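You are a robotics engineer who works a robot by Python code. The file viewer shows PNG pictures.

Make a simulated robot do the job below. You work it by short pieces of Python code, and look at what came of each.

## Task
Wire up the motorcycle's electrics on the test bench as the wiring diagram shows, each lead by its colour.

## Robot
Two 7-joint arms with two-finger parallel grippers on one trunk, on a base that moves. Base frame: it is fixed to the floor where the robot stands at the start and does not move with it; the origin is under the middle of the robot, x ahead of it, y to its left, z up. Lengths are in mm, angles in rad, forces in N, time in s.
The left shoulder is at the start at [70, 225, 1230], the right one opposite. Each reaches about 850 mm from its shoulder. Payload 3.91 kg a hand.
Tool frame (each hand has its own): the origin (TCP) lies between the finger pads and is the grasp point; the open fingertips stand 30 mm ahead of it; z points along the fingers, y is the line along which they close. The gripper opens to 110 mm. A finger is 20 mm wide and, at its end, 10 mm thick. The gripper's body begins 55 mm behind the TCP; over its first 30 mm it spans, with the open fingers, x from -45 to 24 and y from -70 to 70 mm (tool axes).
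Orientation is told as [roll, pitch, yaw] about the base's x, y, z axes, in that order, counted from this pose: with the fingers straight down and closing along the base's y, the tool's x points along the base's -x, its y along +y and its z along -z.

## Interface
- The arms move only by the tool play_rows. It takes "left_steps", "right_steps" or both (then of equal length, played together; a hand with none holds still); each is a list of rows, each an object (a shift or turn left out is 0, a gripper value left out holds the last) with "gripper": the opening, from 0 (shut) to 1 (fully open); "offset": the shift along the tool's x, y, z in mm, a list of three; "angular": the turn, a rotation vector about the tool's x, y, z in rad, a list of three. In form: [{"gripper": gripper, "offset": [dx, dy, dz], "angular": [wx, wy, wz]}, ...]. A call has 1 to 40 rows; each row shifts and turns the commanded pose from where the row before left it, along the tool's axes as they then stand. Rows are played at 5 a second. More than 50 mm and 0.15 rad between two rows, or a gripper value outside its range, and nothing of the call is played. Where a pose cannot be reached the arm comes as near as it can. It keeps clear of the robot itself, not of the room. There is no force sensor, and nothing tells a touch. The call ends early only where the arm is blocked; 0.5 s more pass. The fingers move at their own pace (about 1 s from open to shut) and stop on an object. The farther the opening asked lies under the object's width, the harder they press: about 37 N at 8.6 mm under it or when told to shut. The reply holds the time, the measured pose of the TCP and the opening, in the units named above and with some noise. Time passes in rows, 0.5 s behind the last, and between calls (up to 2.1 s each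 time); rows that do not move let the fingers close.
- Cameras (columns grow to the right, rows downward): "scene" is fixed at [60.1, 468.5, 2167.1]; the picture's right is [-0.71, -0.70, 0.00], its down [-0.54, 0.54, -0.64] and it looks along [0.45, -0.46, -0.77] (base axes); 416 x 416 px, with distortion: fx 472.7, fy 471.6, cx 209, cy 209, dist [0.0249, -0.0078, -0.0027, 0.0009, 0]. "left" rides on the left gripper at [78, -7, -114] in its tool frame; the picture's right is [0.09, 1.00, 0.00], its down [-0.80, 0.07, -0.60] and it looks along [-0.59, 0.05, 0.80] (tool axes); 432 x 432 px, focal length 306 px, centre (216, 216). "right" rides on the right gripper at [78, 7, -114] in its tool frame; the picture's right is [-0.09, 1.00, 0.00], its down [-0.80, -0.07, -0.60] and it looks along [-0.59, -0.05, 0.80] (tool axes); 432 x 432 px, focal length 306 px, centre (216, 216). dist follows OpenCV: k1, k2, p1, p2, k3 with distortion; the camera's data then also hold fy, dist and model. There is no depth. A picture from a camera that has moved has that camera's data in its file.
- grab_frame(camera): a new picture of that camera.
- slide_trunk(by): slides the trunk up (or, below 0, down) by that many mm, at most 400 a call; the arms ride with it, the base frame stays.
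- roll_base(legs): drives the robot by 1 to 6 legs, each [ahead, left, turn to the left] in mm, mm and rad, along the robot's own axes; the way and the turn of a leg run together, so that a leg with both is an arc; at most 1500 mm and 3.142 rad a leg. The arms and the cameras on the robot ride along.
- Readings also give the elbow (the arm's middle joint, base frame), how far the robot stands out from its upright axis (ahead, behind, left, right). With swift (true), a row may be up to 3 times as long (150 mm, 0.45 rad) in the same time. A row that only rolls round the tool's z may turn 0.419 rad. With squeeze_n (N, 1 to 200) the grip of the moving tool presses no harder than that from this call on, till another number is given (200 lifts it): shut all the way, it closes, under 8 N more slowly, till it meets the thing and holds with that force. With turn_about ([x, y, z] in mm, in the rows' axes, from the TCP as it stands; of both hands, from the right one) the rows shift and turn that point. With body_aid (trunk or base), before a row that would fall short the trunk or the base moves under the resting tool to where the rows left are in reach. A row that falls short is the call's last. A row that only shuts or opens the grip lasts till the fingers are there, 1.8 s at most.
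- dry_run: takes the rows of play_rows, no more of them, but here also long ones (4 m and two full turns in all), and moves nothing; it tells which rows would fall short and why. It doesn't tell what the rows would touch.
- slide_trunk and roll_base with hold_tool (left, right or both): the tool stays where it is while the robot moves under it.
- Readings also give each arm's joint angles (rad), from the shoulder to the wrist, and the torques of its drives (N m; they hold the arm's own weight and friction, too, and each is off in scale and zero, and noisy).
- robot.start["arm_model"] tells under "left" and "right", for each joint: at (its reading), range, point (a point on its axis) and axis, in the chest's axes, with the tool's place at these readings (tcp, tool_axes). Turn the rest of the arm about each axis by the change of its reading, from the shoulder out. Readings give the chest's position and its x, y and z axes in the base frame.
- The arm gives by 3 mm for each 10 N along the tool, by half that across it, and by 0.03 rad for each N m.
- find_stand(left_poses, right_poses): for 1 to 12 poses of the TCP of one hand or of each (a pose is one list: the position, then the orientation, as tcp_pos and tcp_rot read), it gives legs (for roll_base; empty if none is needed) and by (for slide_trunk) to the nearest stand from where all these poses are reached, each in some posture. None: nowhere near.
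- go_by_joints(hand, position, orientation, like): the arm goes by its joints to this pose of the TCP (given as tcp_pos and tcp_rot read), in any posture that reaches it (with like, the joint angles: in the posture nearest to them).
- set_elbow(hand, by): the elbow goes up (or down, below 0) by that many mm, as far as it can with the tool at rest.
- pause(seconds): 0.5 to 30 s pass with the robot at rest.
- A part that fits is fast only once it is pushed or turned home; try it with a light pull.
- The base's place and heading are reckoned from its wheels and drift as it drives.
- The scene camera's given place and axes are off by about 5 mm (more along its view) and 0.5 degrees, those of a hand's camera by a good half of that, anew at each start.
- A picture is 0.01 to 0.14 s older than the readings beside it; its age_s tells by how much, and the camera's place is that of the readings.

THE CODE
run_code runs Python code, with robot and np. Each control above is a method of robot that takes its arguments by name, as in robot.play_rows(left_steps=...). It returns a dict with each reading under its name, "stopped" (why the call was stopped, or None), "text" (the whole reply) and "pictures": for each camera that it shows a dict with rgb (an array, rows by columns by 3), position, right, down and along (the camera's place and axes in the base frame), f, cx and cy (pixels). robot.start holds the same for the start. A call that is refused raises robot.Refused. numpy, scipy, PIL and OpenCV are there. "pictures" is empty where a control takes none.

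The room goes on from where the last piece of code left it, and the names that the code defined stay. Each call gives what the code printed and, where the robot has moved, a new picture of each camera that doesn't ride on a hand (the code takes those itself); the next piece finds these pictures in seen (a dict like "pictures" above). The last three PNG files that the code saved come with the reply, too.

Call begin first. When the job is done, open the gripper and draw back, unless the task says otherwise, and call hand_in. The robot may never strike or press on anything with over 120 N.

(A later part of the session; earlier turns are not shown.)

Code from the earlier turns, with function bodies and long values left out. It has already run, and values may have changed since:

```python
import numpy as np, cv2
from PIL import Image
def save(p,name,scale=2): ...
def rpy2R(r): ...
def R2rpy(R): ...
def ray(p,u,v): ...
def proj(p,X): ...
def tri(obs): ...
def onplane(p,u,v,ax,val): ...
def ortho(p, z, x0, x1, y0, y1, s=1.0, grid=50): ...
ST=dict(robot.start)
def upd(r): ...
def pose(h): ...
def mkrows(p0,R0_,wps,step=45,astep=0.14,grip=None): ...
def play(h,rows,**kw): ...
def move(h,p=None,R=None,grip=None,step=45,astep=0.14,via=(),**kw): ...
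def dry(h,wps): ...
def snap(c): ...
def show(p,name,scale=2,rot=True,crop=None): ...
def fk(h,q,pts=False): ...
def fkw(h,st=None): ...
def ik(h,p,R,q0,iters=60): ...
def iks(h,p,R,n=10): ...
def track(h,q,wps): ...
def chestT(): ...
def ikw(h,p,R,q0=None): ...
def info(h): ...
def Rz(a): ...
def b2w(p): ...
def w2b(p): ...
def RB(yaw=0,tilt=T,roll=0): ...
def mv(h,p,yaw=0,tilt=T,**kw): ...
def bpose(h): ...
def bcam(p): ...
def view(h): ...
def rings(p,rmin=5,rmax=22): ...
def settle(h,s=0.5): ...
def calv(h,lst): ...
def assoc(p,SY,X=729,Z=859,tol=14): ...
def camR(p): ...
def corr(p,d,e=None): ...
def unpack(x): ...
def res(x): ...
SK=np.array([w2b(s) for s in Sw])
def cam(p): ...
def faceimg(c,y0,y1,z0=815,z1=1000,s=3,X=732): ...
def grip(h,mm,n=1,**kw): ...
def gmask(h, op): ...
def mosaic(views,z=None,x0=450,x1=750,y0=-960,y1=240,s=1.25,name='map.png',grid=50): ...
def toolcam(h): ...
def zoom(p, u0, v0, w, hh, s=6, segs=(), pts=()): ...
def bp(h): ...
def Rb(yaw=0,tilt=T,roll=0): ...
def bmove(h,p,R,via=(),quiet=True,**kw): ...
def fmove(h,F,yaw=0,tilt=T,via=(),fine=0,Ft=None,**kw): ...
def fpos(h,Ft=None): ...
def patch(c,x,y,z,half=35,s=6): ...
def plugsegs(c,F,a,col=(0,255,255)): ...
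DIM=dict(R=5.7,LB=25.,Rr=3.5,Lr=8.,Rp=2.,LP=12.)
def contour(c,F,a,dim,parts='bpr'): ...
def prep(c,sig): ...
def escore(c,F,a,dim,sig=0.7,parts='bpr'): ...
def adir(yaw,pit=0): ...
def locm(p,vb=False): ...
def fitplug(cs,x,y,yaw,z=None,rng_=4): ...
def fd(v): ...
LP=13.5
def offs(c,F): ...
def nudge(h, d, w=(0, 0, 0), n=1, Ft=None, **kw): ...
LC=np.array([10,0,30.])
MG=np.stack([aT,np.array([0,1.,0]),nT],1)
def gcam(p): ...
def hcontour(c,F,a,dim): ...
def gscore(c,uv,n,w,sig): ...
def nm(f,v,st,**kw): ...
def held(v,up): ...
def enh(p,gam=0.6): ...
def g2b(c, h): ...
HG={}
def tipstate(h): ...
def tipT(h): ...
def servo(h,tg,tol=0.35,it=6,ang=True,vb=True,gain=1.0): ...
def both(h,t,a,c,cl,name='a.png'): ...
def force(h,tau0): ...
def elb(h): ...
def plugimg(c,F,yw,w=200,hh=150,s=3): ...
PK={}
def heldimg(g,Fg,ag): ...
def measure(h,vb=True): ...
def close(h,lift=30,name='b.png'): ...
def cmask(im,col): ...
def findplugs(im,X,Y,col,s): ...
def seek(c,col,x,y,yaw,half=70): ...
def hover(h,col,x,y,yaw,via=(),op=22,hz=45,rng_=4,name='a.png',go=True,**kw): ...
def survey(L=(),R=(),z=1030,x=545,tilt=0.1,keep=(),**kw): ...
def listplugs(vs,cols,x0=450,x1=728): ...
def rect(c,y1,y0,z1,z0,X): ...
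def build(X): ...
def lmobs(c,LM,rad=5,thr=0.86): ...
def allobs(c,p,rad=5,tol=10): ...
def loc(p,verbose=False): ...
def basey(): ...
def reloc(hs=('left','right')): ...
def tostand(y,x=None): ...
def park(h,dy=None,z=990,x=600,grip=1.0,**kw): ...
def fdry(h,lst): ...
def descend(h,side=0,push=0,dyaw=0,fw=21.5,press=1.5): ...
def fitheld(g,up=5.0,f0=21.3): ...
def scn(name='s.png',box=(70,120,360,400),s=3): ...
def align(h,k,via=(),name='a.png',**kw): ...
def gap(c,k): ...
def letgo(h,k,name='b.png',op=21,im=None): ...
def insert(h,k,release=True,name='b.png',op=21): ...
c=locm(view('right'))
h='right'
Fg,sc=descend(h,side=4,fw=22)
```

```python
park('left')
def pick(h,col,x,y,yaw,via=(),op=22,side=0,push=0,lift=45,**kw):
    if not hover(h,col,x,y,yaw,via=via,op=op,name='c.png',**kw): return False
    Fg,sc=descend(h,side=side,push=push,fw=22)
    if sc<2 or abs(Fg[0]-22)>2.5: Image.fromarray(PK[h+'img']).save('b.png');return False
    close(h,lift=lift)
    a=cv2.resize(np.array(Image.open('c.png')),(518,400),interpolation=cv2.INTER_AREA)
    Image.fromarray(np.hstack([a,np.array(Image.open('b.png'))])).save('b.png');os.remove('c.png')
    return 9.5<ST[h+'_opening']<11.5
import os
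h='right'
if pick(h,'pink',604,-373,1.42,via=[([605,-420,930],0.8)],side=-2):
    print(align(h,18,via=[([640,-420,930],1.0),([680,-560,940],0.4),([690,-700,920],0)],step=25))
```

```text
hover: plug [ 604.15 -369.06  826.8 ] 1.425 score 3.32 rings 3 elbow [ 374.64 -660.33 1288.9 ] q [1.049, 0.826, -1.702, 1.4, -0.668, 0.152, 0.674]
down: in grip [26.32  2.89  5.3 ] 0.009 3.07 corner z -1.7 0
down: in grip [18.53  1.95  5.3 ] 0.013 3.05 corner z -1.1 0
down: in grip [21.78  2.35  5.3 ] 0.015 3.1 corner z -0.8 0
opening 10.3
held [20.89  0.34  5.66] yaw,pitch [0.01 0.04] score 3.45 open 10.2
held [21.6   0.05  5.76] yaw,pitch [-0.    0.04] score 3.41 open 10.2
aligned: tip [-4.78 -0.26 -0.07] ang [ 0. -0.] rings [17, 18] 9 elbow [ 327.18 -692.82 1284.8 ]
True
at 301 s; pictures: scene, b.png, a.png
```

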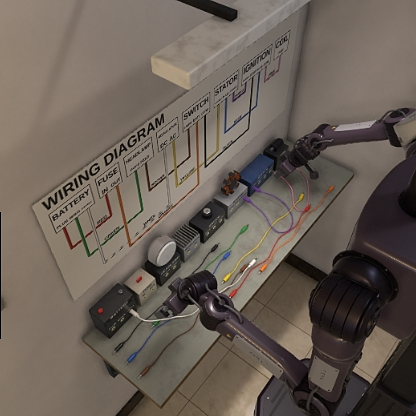

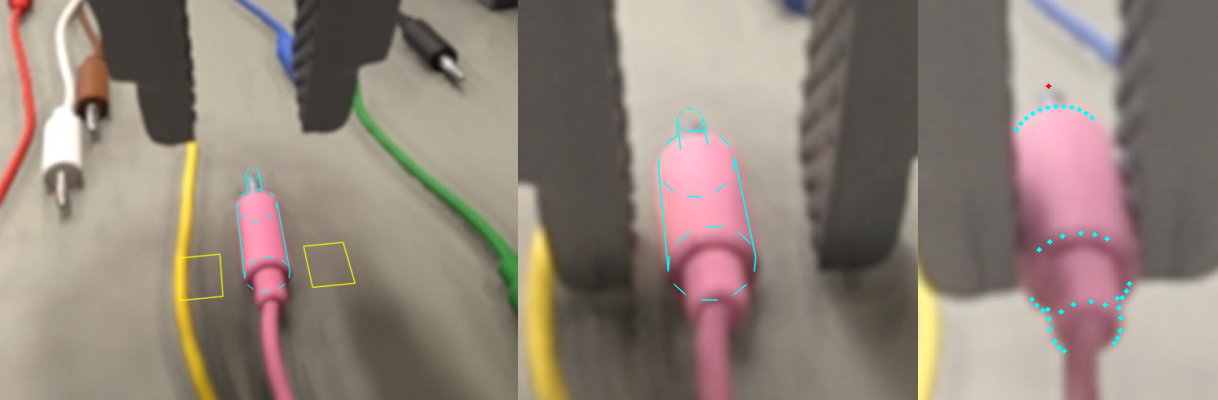

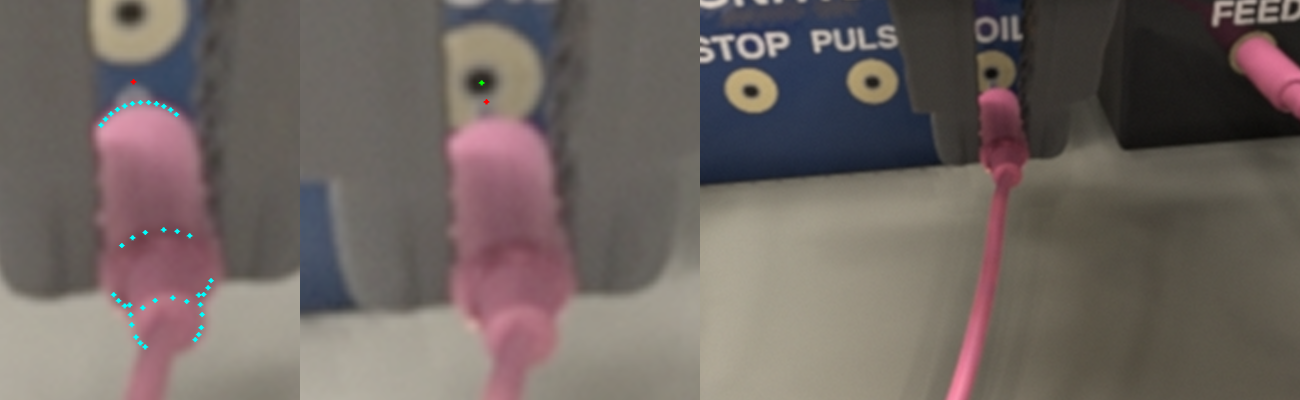

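```python
ok=insert('right',18);print(ok)
ZB=820.5;ZP=826.0
fitheld.__defaults__=(5.8,20.2)
def descend(h,side=0,push=0,dyaw=0,fw=21.0,press=1.3):
    F,yw,off=PK[h];a=adir(yw);l=adir(yw+np.pi/2);op=ST[h+'_opening']
    fmove(h,F-off+[0,0,12]+side*l,yw+dyaw);p=view(h);c=locm(p)
    F1,yw1,sc=fitplug([c],F[0],F[1],yw,z=ZP,rng_=2)
    if np.linalg.norm(F1-F)>5 or sc<1.8: print('fit differs',F1,yw1,sc);F1=F;yw1=yw
    M,o=g2b(c,h);f=o+M@np.array([fw,0,5.5]);d=F1+side*l-f;dy=(yw1+dyaw-np.arctan2(M[1,0],M[0,0])+np.pi)%(2*np.pi)-np.pi
    nudge(h,[d[0],d[1],0],[0,0,dy if abs(dy)>0.03 else 0])
    if push:
        nudge(h,[0,0,d[2]+4.2],n=2);nudge(h,push*l,n=3);nudge(h,[0,0,-4.2-press],n=2)
    else: nudge(h,[0,0,d[2]-press],n=3)
    y0=float(np.clip(-side-push,-(op/2-5.5),op/2-5.5))
    for it in range(4):
        p=view(h);g=gcam(p);g['mask']=np.ones((432,432),np.float32);Fg,yg,sc=fitplug([g],fw,y0,-dyaw,z=6.0,rng_=2);c=locm(p);M,o=g2b(c,h)
        print('down: in grip',Fg,round(yg,3),round(sc,2),'corner z',round(o[2]-ZB,1),c['nobs'])
        if abs(Fg[0]-fw)<1.4 or it==3 or sc<1.8: break
        nudge(h,[0,0,4]);nudge(h,0.8*(Fg[0]-fw)*a);nudge(h,[0,0,-4])
    PK[h+'img']=zoom(enh(g,.75),*proj(g,[12,0,5]),100,100,4,plugsegs(g,Fg,adir(yg)))
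    return Fg,sc
def pick(h,col,x,y,yaw,via=(),op=22,side=0,push=0,lift=45,go=True,**kw):
    if not hover(h,col,x,y,yaw,via=via,op=op,name='c.png',go=go,**kw): return False
    Fg,sc=descend(h,side=side,push=push)
    if sc<2 or abs(Fg[0]-21)>2.5: Image.fromarray(PK[h+'img']).save('b.png');return False
    close(h,lift=lift)
    a=cv2.resize(np.array(Image.open('c.png')),(518,400),interpolation=cv2.INTER_AREA)
    Image.fromarray(np.hstack([a,np.array(Image.open('b.png'))])).save('b.png');os.remove('c.png')
    return 9.5<ST[h+'_opening']<11.5
if ok:
    park('left',dy=330)
    print(fdry('right',[([630,-450,940],-0.5),([638,-305,871],-1.57),([638,-305,826],-1.57)]))
    print(hover('right','blue',638,-305,-1.57,via=[([630,-450,940],-0.5)],op=20))
```

```text
enter cmd 7.0 tip [ 6.38  0.47 -0.77] F [ 6. -3. -2.] 10
push cmd 21.0 tip [14.49  0.22 -0.76] F [15. -4. -5.] 14
push2 cmd 24.0 tip [14.45  0.2  -0.8 ] F [19. -4. -3.] 14
pull cmd 10.9 tip [14.41  0.23 -0.59] F [ 0. -1. -2.] 14
held [19.72  0.15  6.81] yaw,pitch [-0.    0.11] score 2.88 open 10.2
released; gap,score (np.float64(0.8), np.float64(3.49)) 32
True
every row is in reach
hover: plug [ 638.79 -310.01  826.  ] -1.574 score 4.13 rings 2 elbow [ 386.48 -395.77 1188.2 ] q [0.717, -0.154, -0.747, 0.654, -0.639, -1.63, 2.855]
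True
at 315 s; pictures: scene, b.png, a.png
```

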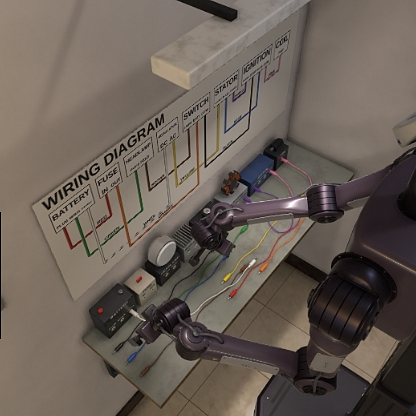

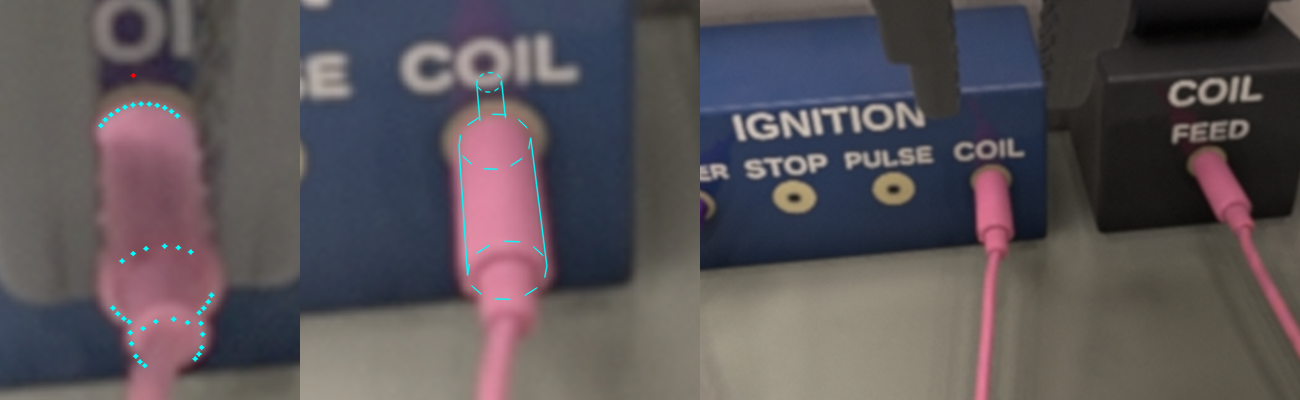

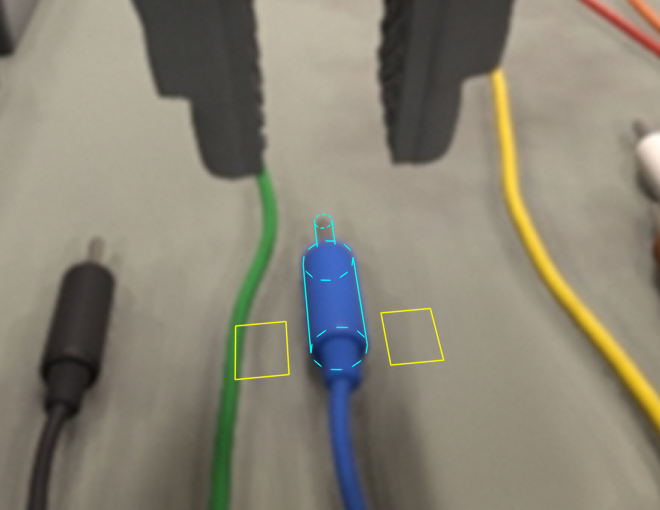

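```python
h='right'
Fg,sc=descend(h,side=-3.5)
if sc>2:
    close(h,lift=25)
    if 9.5<ST[h+'_opening']<11.5:
        print(align(h,17,via=[([630,-440,865],-1.57),([625,-490,888],-1.57),([620,-680,890],-1.4),([665,-680,890],-0.4)],step=25))
```

```text
down: in grip [19.58  4.06  6.  ] 0.012 4.08 corner z -0.0 1
down: in grip [22.35  3.97  6.  ] 0.019 4.04 corner z -0.3 1
opening 10.4
held [23.74 -0.08  6.12] yaw,pitch [-0.01  0.02] score 3.97 open 10.4
held [24.63  0.1   6.45] yaw,pitch [-0.    0.04] score 3.49 open 10.3
aligned: tip [-5.06 -0.4   0.4 ] ang [ 0. -0.] rings [17] 5 elbow [ 287.81 -677.31 1224.7 ]
True
at 332 s; pictures: scene, b.png, a.png
```

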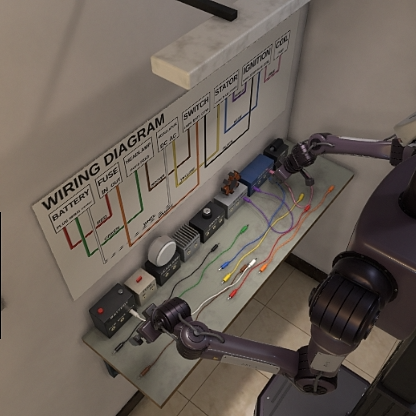

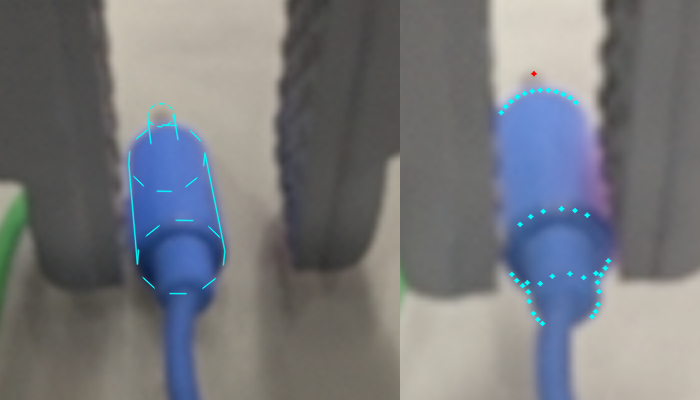

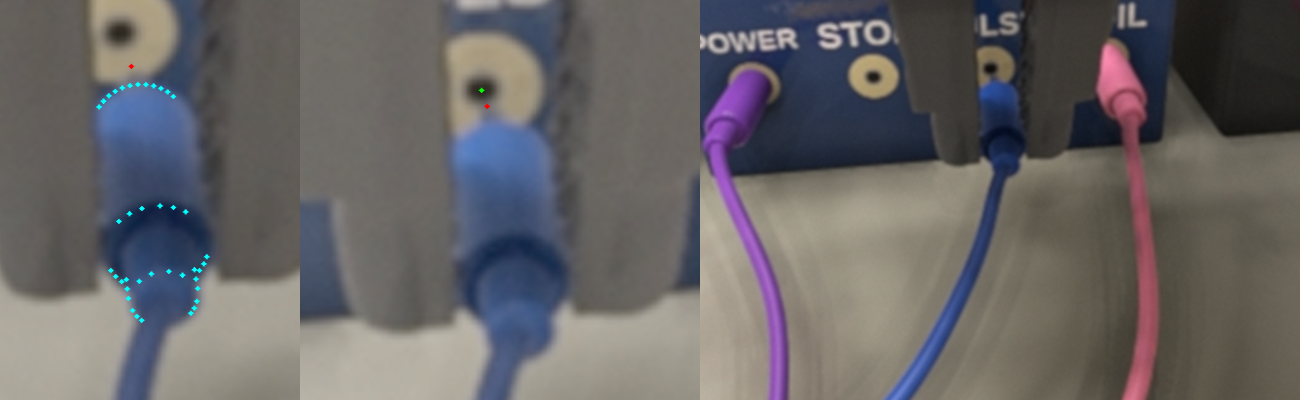

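```python
if insert('right',17):
    vs=survey(L=(-60,),R=(-590,-350),y0=-850,y1=220,s=1.35)
    print(elb('right'));listplugs(vs,['yellow','white','red','orange','blue','black','green','brown'])
```

```text
enter cmd 7.0 tip [ 4.99  0.22 -0.1 ] F [ 3. -1. -1.] 5
push cmd 21.0 tip [14.6   0.24 -0.28] F [10. -0. -0.] 7
push2 cmd 24.0 tip [15.17  0.24 -0.6 ] F [16. -1. -3.] 7
pull cmd 11.7 tip [15.24  0.25 -0.41] F [-3.  1.  0.] 7
held [24.36  0.03  6.16] yaw,pitch [-0.    0.02] score 3.02 open 10.3
released; gap,score (np.float64(0.4), np.float64(3.66)) 24
[ 429.67 -615.47 1343.7 ]
yellow [(585, -216, np.float64(1.54)), (581, -692, np.float64(-1.34))]
white [(553, -336, np.float64(-1.59))]
red [(533, -209, np.float64(-1.59)), (533, -660, np.float64(-1.54))]
orange [(513, -321, np.float64(1.57)), (514, -790, np.float64(-1.44))]
blue [(621, -255, np.float64(1.4))]
black []
green [(658, -435, np.float64(-1.55))]
brown [(563, -301, np.float64(-1.59))]
at 349 s; pictures: scene, b.png, map.png
```

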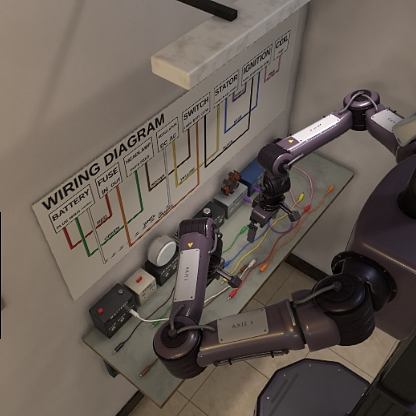

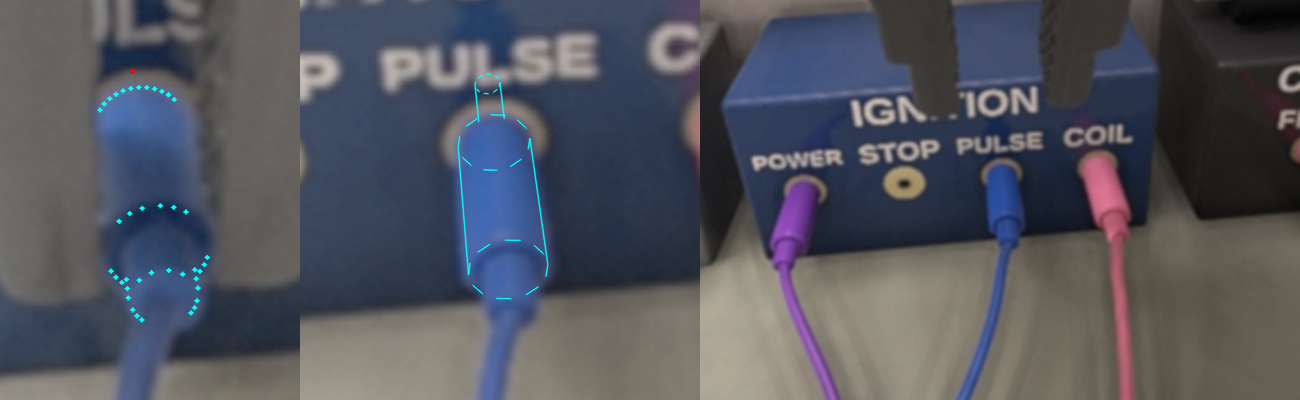

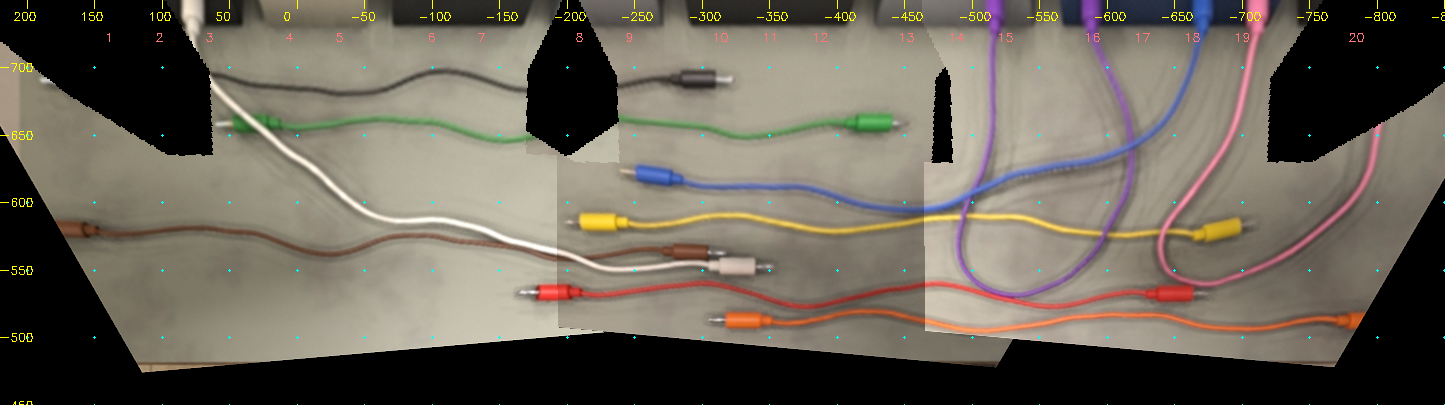

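```python
park('left',dy=330)
def full(h,k,via,**kw):
    if not align(h,k,via=via,name='a.png',**kw): print('align failed');return False
    return insert(h,k,name='d.png')
h='right'
if pick(h,'blue',621,-255,1.4,via=[([610,-310,930],0.8)]):
    print(full(h,13,[([650,-310,920],1.0),([680,-420,930],0.4),([690,-487,910],0)],step=25))
```

```text
hover: plug [ 620.94 -252.87  826.  ] 1.419 score 3.96 rings 2 elbow [ 436.62 -586.45 1302.8 ] q [1.225, 0.522, -1.986, 1.34, -0.487, 0.119, 1.012]
down: in grip [23.4   1.33  6.  ] -0.001 3.92 corner z -1.4 0
down: in grip [23.06  1.56  6.  ] 0.006 3.96 corner z -0.9 0
down: in grip [19.98  1.36  6.  ] -0.004 3.84 corner z -1.3 0
opening 10.2
held [20.23  0.03  6.26] yaw,pitch [-0.    0.03] score 3.86 open 10.2
held [20.31  0.07  6.18] yaw,pitch [0.   0.02] score 3.8 open 10.2
aligned: tip [-4.18  0.19  0.18] ang [0.   0.01] rings [12, 13] 5 elbow [ 381.62 -653.44 1284.3 ]
enter cmd 7.0 tip [ 4.21 -0.11 -0.63] F [ 4.  1. -1.] 4
push cmd 21.0 tip [14.09 -0.08 -0.76] F [10.  1.  1.] 7
push2 cmd 24.0 tip [14.49 -0.05 -0.84] F [17.  1. -1.] 7
pull cmd 11.0 tip [14.51 -0.06 -0.68] F [-3.  1.  2.] 7
held [20.03  0.1   6.62] yaw,pitch [-0.    0.05] score 3.33 open 10.2
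released; gap,score (np.float64(0.0), np.float64(4.12)) 37
True
at 376 s; pictures: scene, b.png, a.png, d.png
```

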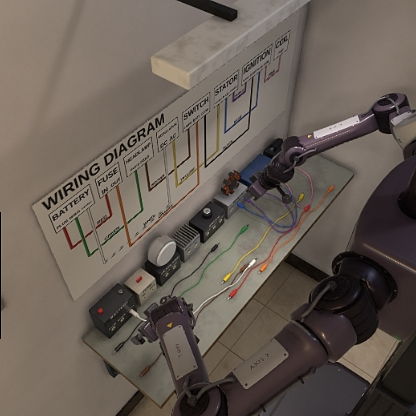

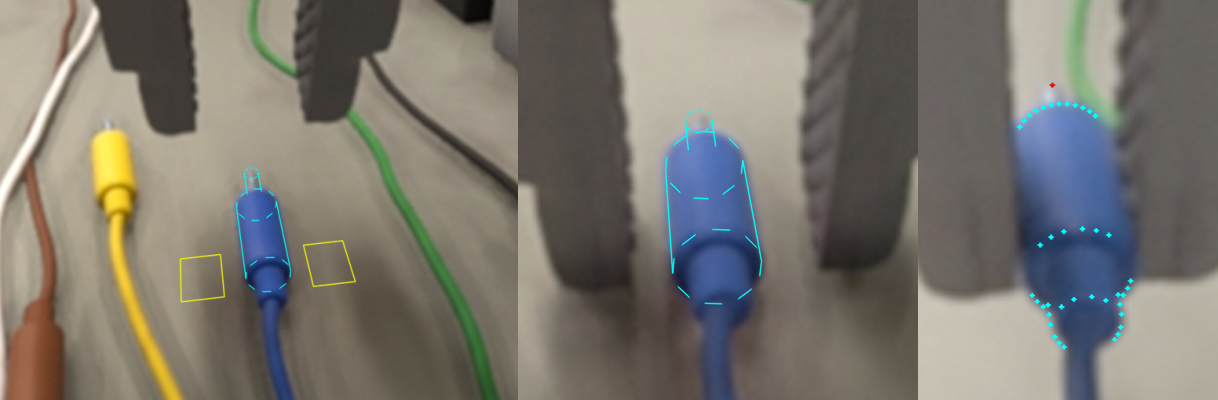

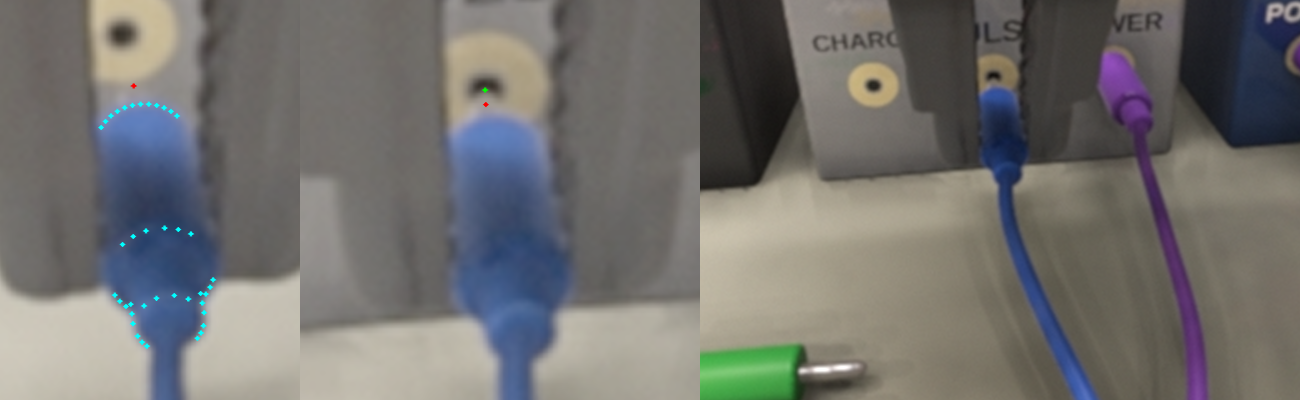

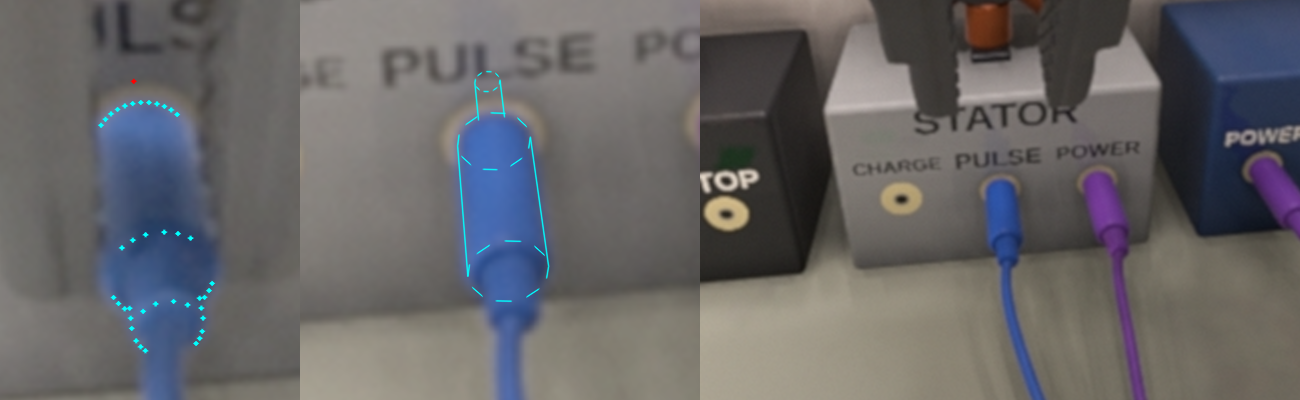

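```python
def measure(h,vb=True):
    p=view(h);g=gcam(p);Fg,ag,sc=fitheld(g)
    if vb: print('held',Fg,'yaw,pitch',ag[1:],'score',round(sc,2),'open',ST[h+'_opening'])
    HG[h]=(Fg+[0,0,-0.45],adir(np.arctan2(ag[1],ag[0]),np.arcsin(ag[2])-0.015))
    return heldimg(g,Fg,ag)
park('right',dy=-370,z=980)
print(hover('left','white',553,-336,-1.59,via=[([570,-230,930],-0.8)],op=20))
```

```text
hover: plug [ 552.06 -339.84  826.  ] -1.581 score 3.13 rings 1 elbow [ 432.75   50.84 1254.5 ] q [1.077, 0.243, -1.784, 1.258, -0.684, -0.031, 0.864]
True
at 382 s; pictures: scene, a.png
```

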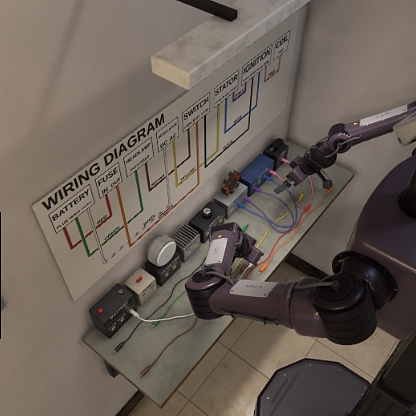

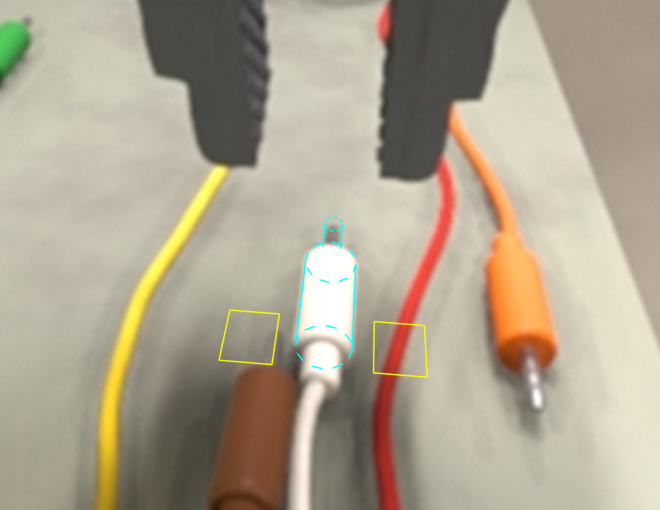

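```python
def setdown(h,x,y,yaw,via=(),fw=21,op=24,**kw):
    Ft=LC+MG@np.array([fw,0,5.8])
    fmove(h,[x,y,ZP+10],yaw,via=via,Ft=Ft,**kw);f=fpos(h,Ft);nudge(h,[0,0,ZP+0.5-f[2]],n=2);grip(h,op);nudge(h,[0,0,45],n=3)
h='left'
Fg,sc=descend(h,side=4,fw=9)
if sc>2:
    grip(h,0);print(ST[h+'_opening']);nudge(h,[0,0,35],n=3)
    g=gcam(view(h));Image.fromarray(np.hstack([PK[h+'img'],zoom(g,*proj(g,[12,0,5]),100,100,4)])).save('b.png')
    setdown(h,622,-325,-1.45,fw=9,step=25)
    print(hover(h,'white',622,-325,-1.45))
```

```text
down: in grip [ 6.94 -3.95  6.  ] 0.025 2.94 corner z 0.6 0
down: in grip [ 7.06 -4.39  6.  ] 0.026 2.96 corner z 0.6 0
down: in grip [ 7.17 -3.49  6.  ] 0.039 2.94 corner z 1.0 0
down: in grip [ 9.72 -3.49  6.  ] 0.032 2.88 corner z 0.3 0
10.6
hover: plug [ 621.42 -329.05  826.  ] -1.453 score 3.17 rings 3 elbow [ 437.61   27.79 1262.6 ] q [1.096, 0.182, -1.759, 1.058, -0.681, 0.04, 0.904]
True
at 398 s; pictures: scene, b.png, a.png
```

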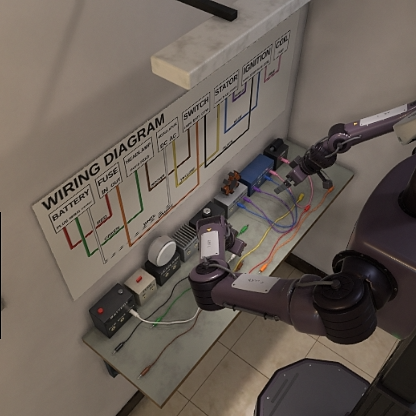

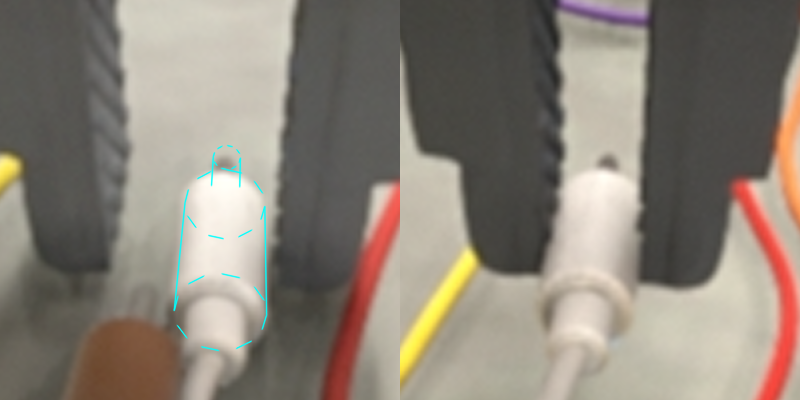

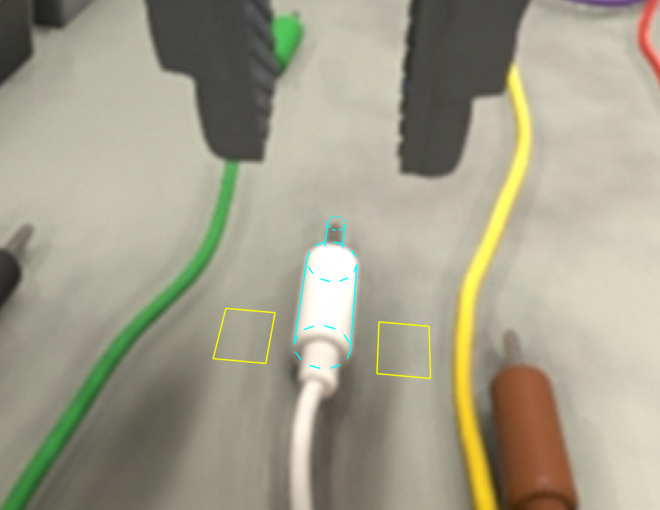

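```python
def full(h,k,via,**kw):
    if not align(h,k,via=via,name='a.png',**kw): print('align failed');return False
    ok=insert(h,k,name='d.png')
    if ok:
        a=np.array(Image.open('a.png'));d=np.array(Image.open('d.png'));os.remove('a.png')
        Image.fromarray(np.hstack([a[:,:700],d[:,300:]])).save('d.png')
    return ok
Fg,sc=descend(h)
if sc>2:
    close(h,lift=45)
    if full(h,7,[([660,-280,900],-0.8),([685,-215,900],0)],step=25):
        vs=survey(L=(60,-100),R=(-380,),y0=-700,y1=220,s=1.5)
        listplugs(vs,['yellow','red','orange','black','green','brown'])
```

```text
down: in grip [23.18 -0.96  6.  ] 0.002 2.71 corner z -0.5 1
down: in grip [20.93 -1.55  6.  ] -0.0 2.79 corner z -0.5 1
opening 10.4
held [21.67 -0.75  5.94] yaw,pitch [-0.    0.01] score 2.53 open 10.4
held [21.27 -0.43  6.29] yaw,pitch [0.   0.03] score 2.96 open 10.4
aligned: tip [-4.52  0.4   0.49] ang [0.01 0.  ] rings [10, 9, 8, 7, 6] 8 elbow [ 402.53   41.03 1210.  ]
enter cmd 7.0 tip [ 6.38 -0.05  0.6 ] F [ 4. -2. -2.] 7
push cmd 21.0 tip [14.14 -0.15  0.47] F [17. -4.  1.] 11
push2 cmd 24.0 tip [14.12 -0.2   0.43] F [22. -4.  0.] 12
pull cmd 10.6 tip [14.18 -0.21  0.54] F [-3. -1.  0.] 10
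held [19.86 -0.31  7.05] yaw,pitch [-0.02  0.07] score 3.23 open 10.4
released; gap,score (np.float64(-0.4), np.float64(3.59)) 42
MOVE ERR [5.85 4.63 3.  ] 0.002 []
left [559.6, -36.3, 1033.0] [0.001, -0.1, 0.109] q [1.405, 0.661, -1.714, 1.84, -1.326, -0.283, 2.716] elb [401.4, 208.2, 1356.5] open 109.8
yellow [(585, -216, np.float64(1.54))]
red [(534, -184, np.float64(1.5))]
orange [(513, -321, np.float64(1.57))]
black []
green [(657, 36, np.float64(1.63)), (658, -435, np.float64(-1.56))]
brown [(582, 186, np.float64(1.34)), (579, 147, np.float64(-1.56))]
at 425 s; pictures: scene, b.png, d.png, map.png
```

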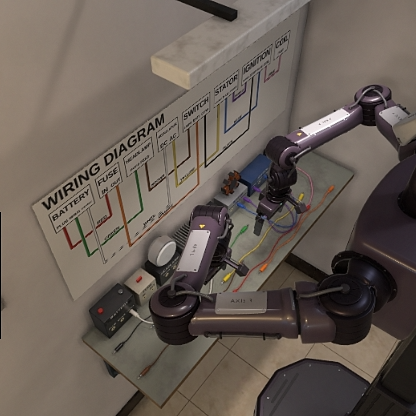

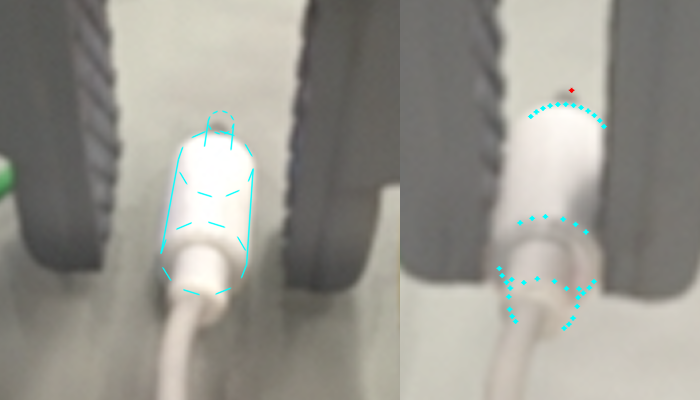

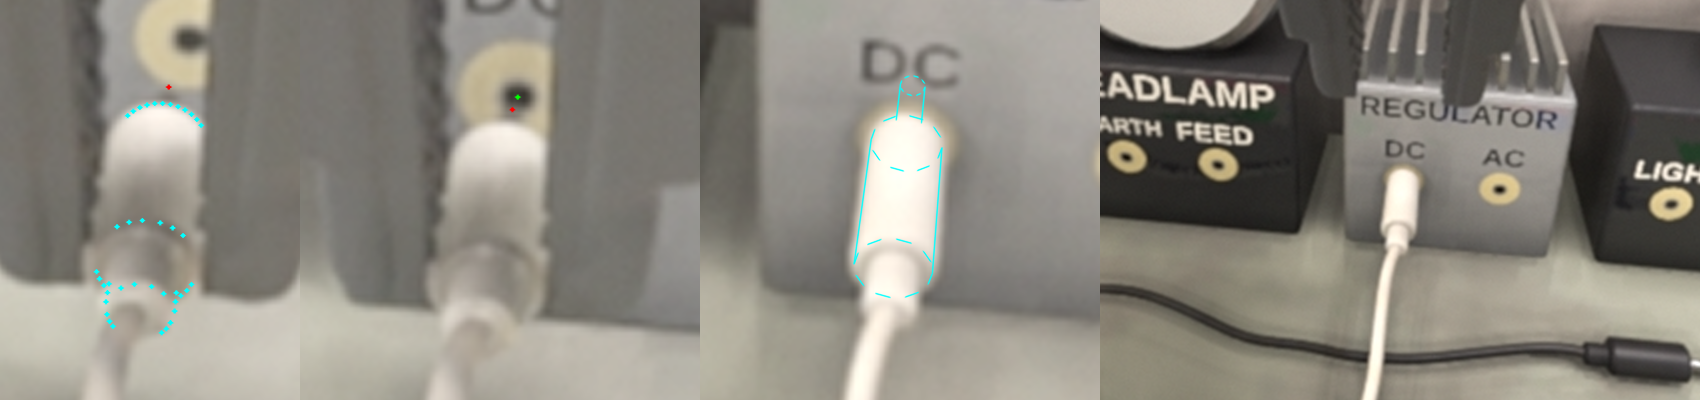

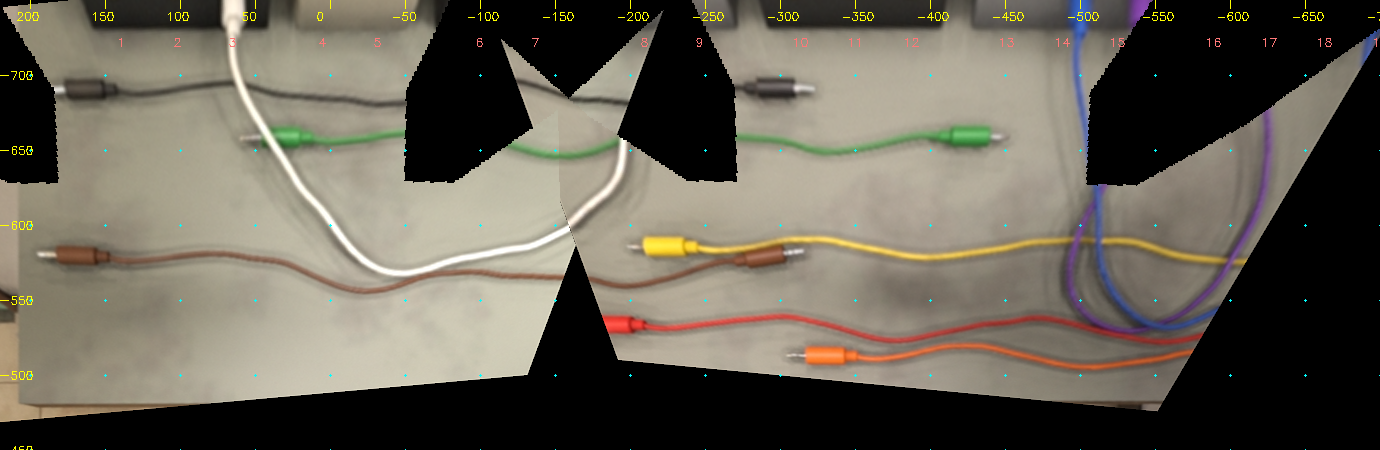

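```python
park('right',dy=-330,z=980)
print(hover('left','green',657,42,1.57,via=[([630,20,940],0.8)],op=22,hz=55))
```

```text
hover: plug [657.74  45.33 826.  ] 1.573 score 3.44 rings 2 elbow [ 357.57   52.21 1171.1 ] q [0.621, 0.225, -0.588, 0.941, -0.967, -1.573, 2.876]
True
at 430 s; pictures: scene, a.png
```

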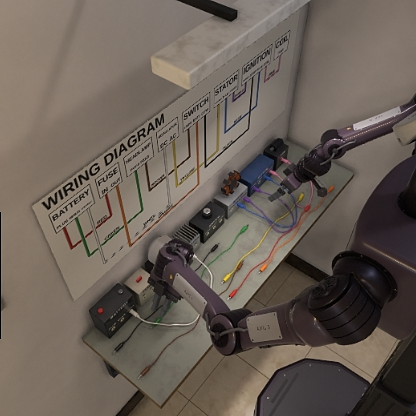

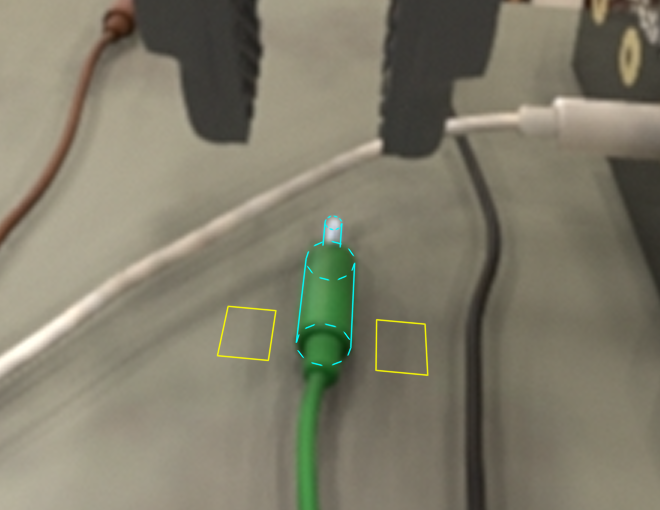

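```python
h='left'
Fg,sc=descend(h,side=2,dyaw=-0.08,fw=35,press=0.5)
if sc>2:
    a=adir(PK[h][1]);nudge(h,[0,0,2]);nudge(h,(Fg[0]-21)*a,n=3);nudge(h,[0,0,-3])
    g=gcam(view(h));g['mask']=np.ones((432,432),np.float32);Fg,yg,sc=fitplug([g],21,-2,0.08,z=6.0,rng_=2);print(Fg,yg,sc)
    Image.fromarray(np.hstack([PK[h+'img'],zoom(enh(g,.75),*proj(g,[12,0,5]),100,100,4,plugsegs(g,Fg,adir(yg)))])).save('b.png')
```

```text
down: in grip [33.81 -1.97  6.  ] 0.082 3.22 corner z -0.3 1
[20.23 -2.49  6.  ] 0.0844097196189261 3.168262967969025
at 435 s; pictures: scene, b.png
```

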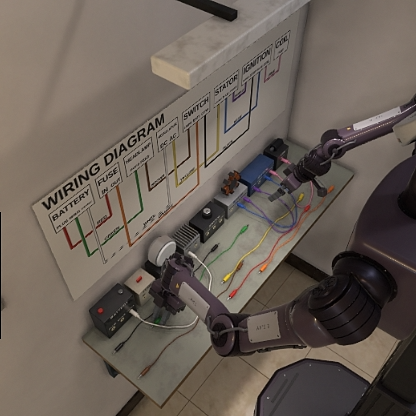

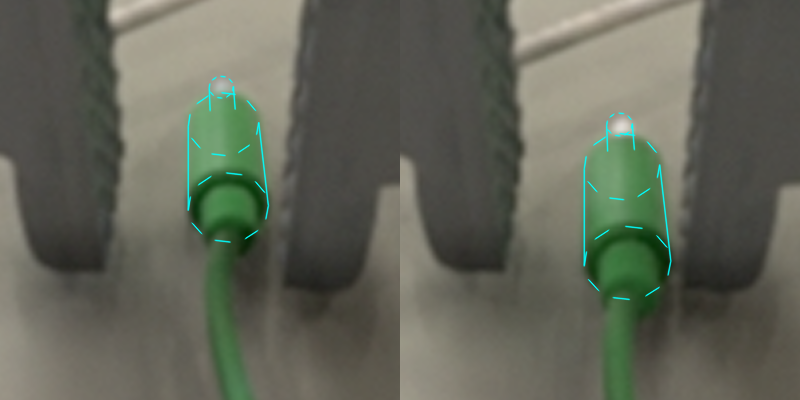

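```python
h='left'
grip(h,0);print(ST[h+'_opening']);nudge(h,[0,0,3]);nudge(h,[-6,-38,0],n=4);nudge(h,[-10,0,55],n=4)
im=measure(h)
print(fdry(h,[([638,200,885],1.57),([638,335,875],1.57),([600,220,900],0.8),([690,105,890],0)]))
ok=fmove(h,[638,335,875],1.57,via=[([638,120,885],1.57)],step=20)
Image.fromarray(im).save('b.png');scn('a.png',(60,220,280,400),4);
```

```text
10.5
held [23.2  -0.11  5.88] yaw,pitch [0. 0.] score 3.68 open 10.4
every row is in reach
at 444 s; pictures: scene, b.png, a.png
```

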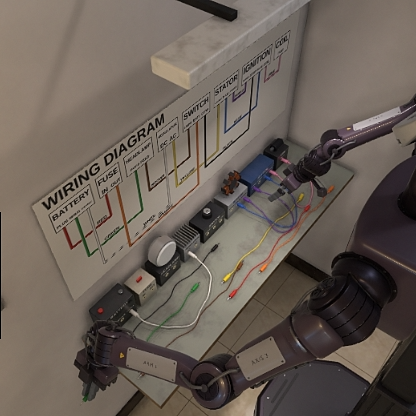

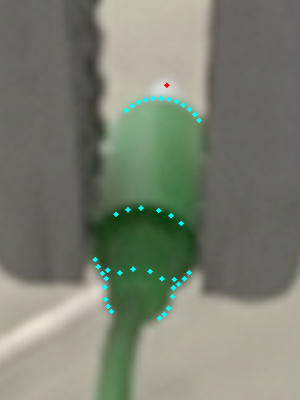

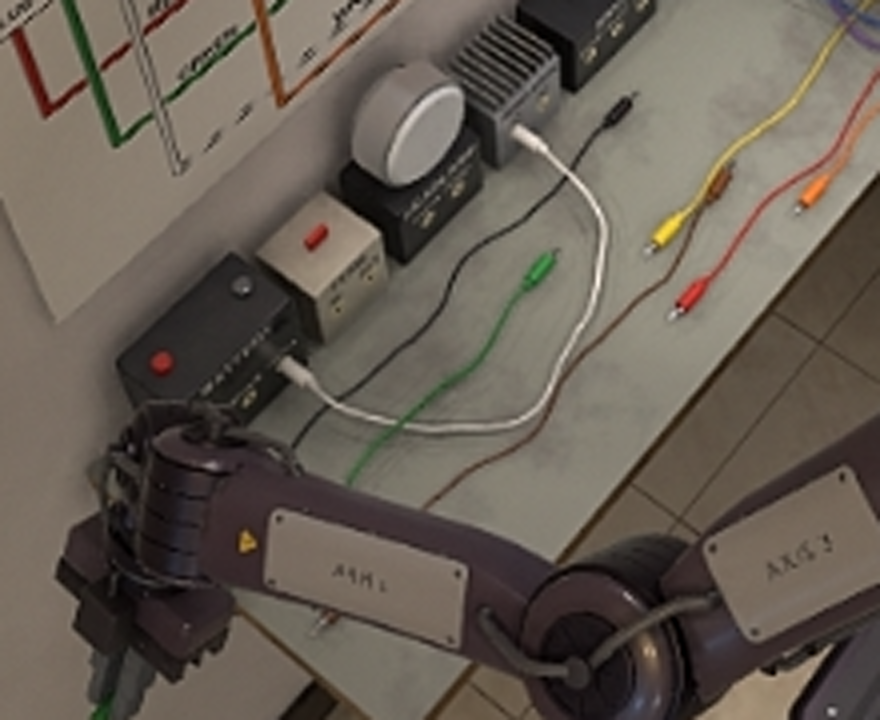

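```python
if full('left',1,[([590,290,920],0.9),([590,200,950],0.3),([670,110,910],0)],step=25):
    vs=survey(L=(60,-100),y0=-400,y1=220,s=1.8,z=1010)
    listplugs(vs,['yellow','red','orange','black','green','brown'])
```

```text
held [23.67 -0.07  6.21] yaw,pitch [0.   0.02] score 3.54 open 10.5
aligned: tip [-4.74  0.25 -1.3 ] ang [0.01 0.  ] rings [4, 2] 5 elbow [ 282.41  187.15 1196.5 ]
align failed
at 453 s; pictures: scene, a.png
```

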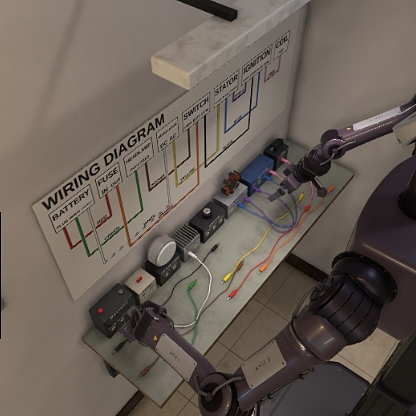

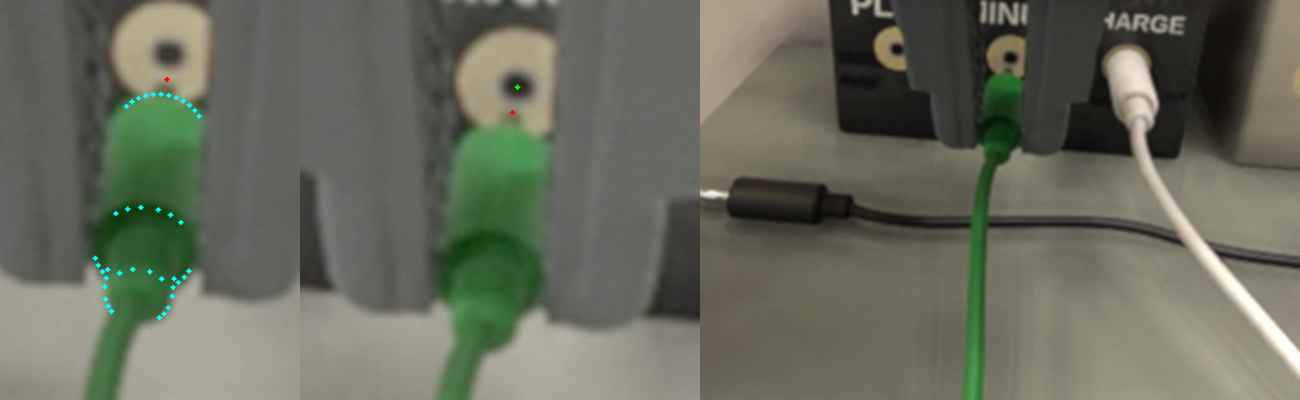

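```python
def fine(h,k,vb=False):
    for g_ in(0.8,0.6):
        t,a,c,p=servo(h,SK[k]+[-4.5,0,0.1],vb=vb,tol=0.45,it=5,gain=g_)
        if np.abs((t-SK[k]-[0,0,0.1])[1:]).max()<0.7: break
    PK[h+'tip']=t-SK[k];return t,a,c,p
def align(h,k,via=(),name='a.png',**kw):
    ok=fmove(h,SK[k]+[-LP-24,0,3],0,via=via,**kw)
    if not ok: return False
    settle(h);im=measure(h)
    servo(h,SK[k]+[-11,0,0.5],tol=1.2,it=2,vb=False)
    t,a,c,p=fine(h,k)
    print('aligned: tip',t-SK[k],'ang',a[1:],'rings',[o[0]+1 for o in c['obs']],c['nobs'],'elbow',elb(h))
    i1=zoom(enh(c),*proj(c,t-22*a),80,80,5,pts=[(proj(c,t),(255,0,0)),(proj(c,SK[k]),(0,255,0))])
    i2=zoom(c,216,135,300,200,2)
    if name: Image.fromarray(np.hstack([im,i1,i2])).save(name)
    return (c['nobs']>=4 or (k,) in c['obs']) and np.abs((t-SK[k])[1:]).max()<1.0
t,a,c,p=fine('left',1,True)
if np.abs((t-SK[1])[1:]).max()<0.8 and insert('left',1):
    vs=survey(L=(60,-100),y0=-400,y1=220,s=1.8,z=1010)
    listplugs(vs,['yellow','red','orange','black','green','brown'])
```

```text
tip err [-0.24  0.26 -1.4 ] ang [0.01 0.  ] 2
tip err [-0.5   0.07 -0.12] ang [0.01 0.  ] 1
enter cmd 7.0 tip [ 5.86 -0.07  0.47] F [ 2. -2. -2.] 5
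push cmd 21.0 tip [13.82  0.    0.07] F [19. -2. -7.] 5
push2 cmd 24.0 tip [13.87  0.03 -0.14] F [24. -2. -6.] 5
pull cmd 10.4 tip [13.92  0.04 -0.07] F [-2. -2.  2.] 5
held [23.36 -0.03  6.21] yaw,pitch [-0.01  0.02] score 2.88 open 10.4
released; gap,score (np.float64(0.4), np.float64(3.74)) 25
yellow []
red []
orange []
black []
green [(657, -143, np.float64(-1.52))]
brown [(585, 186, np.float64(1.13)), (579, 147, np.float64(-1.57)), (579, -297, np.float64(-1.42))]
at 464 s; pictures: scene, b.png, map.png
```

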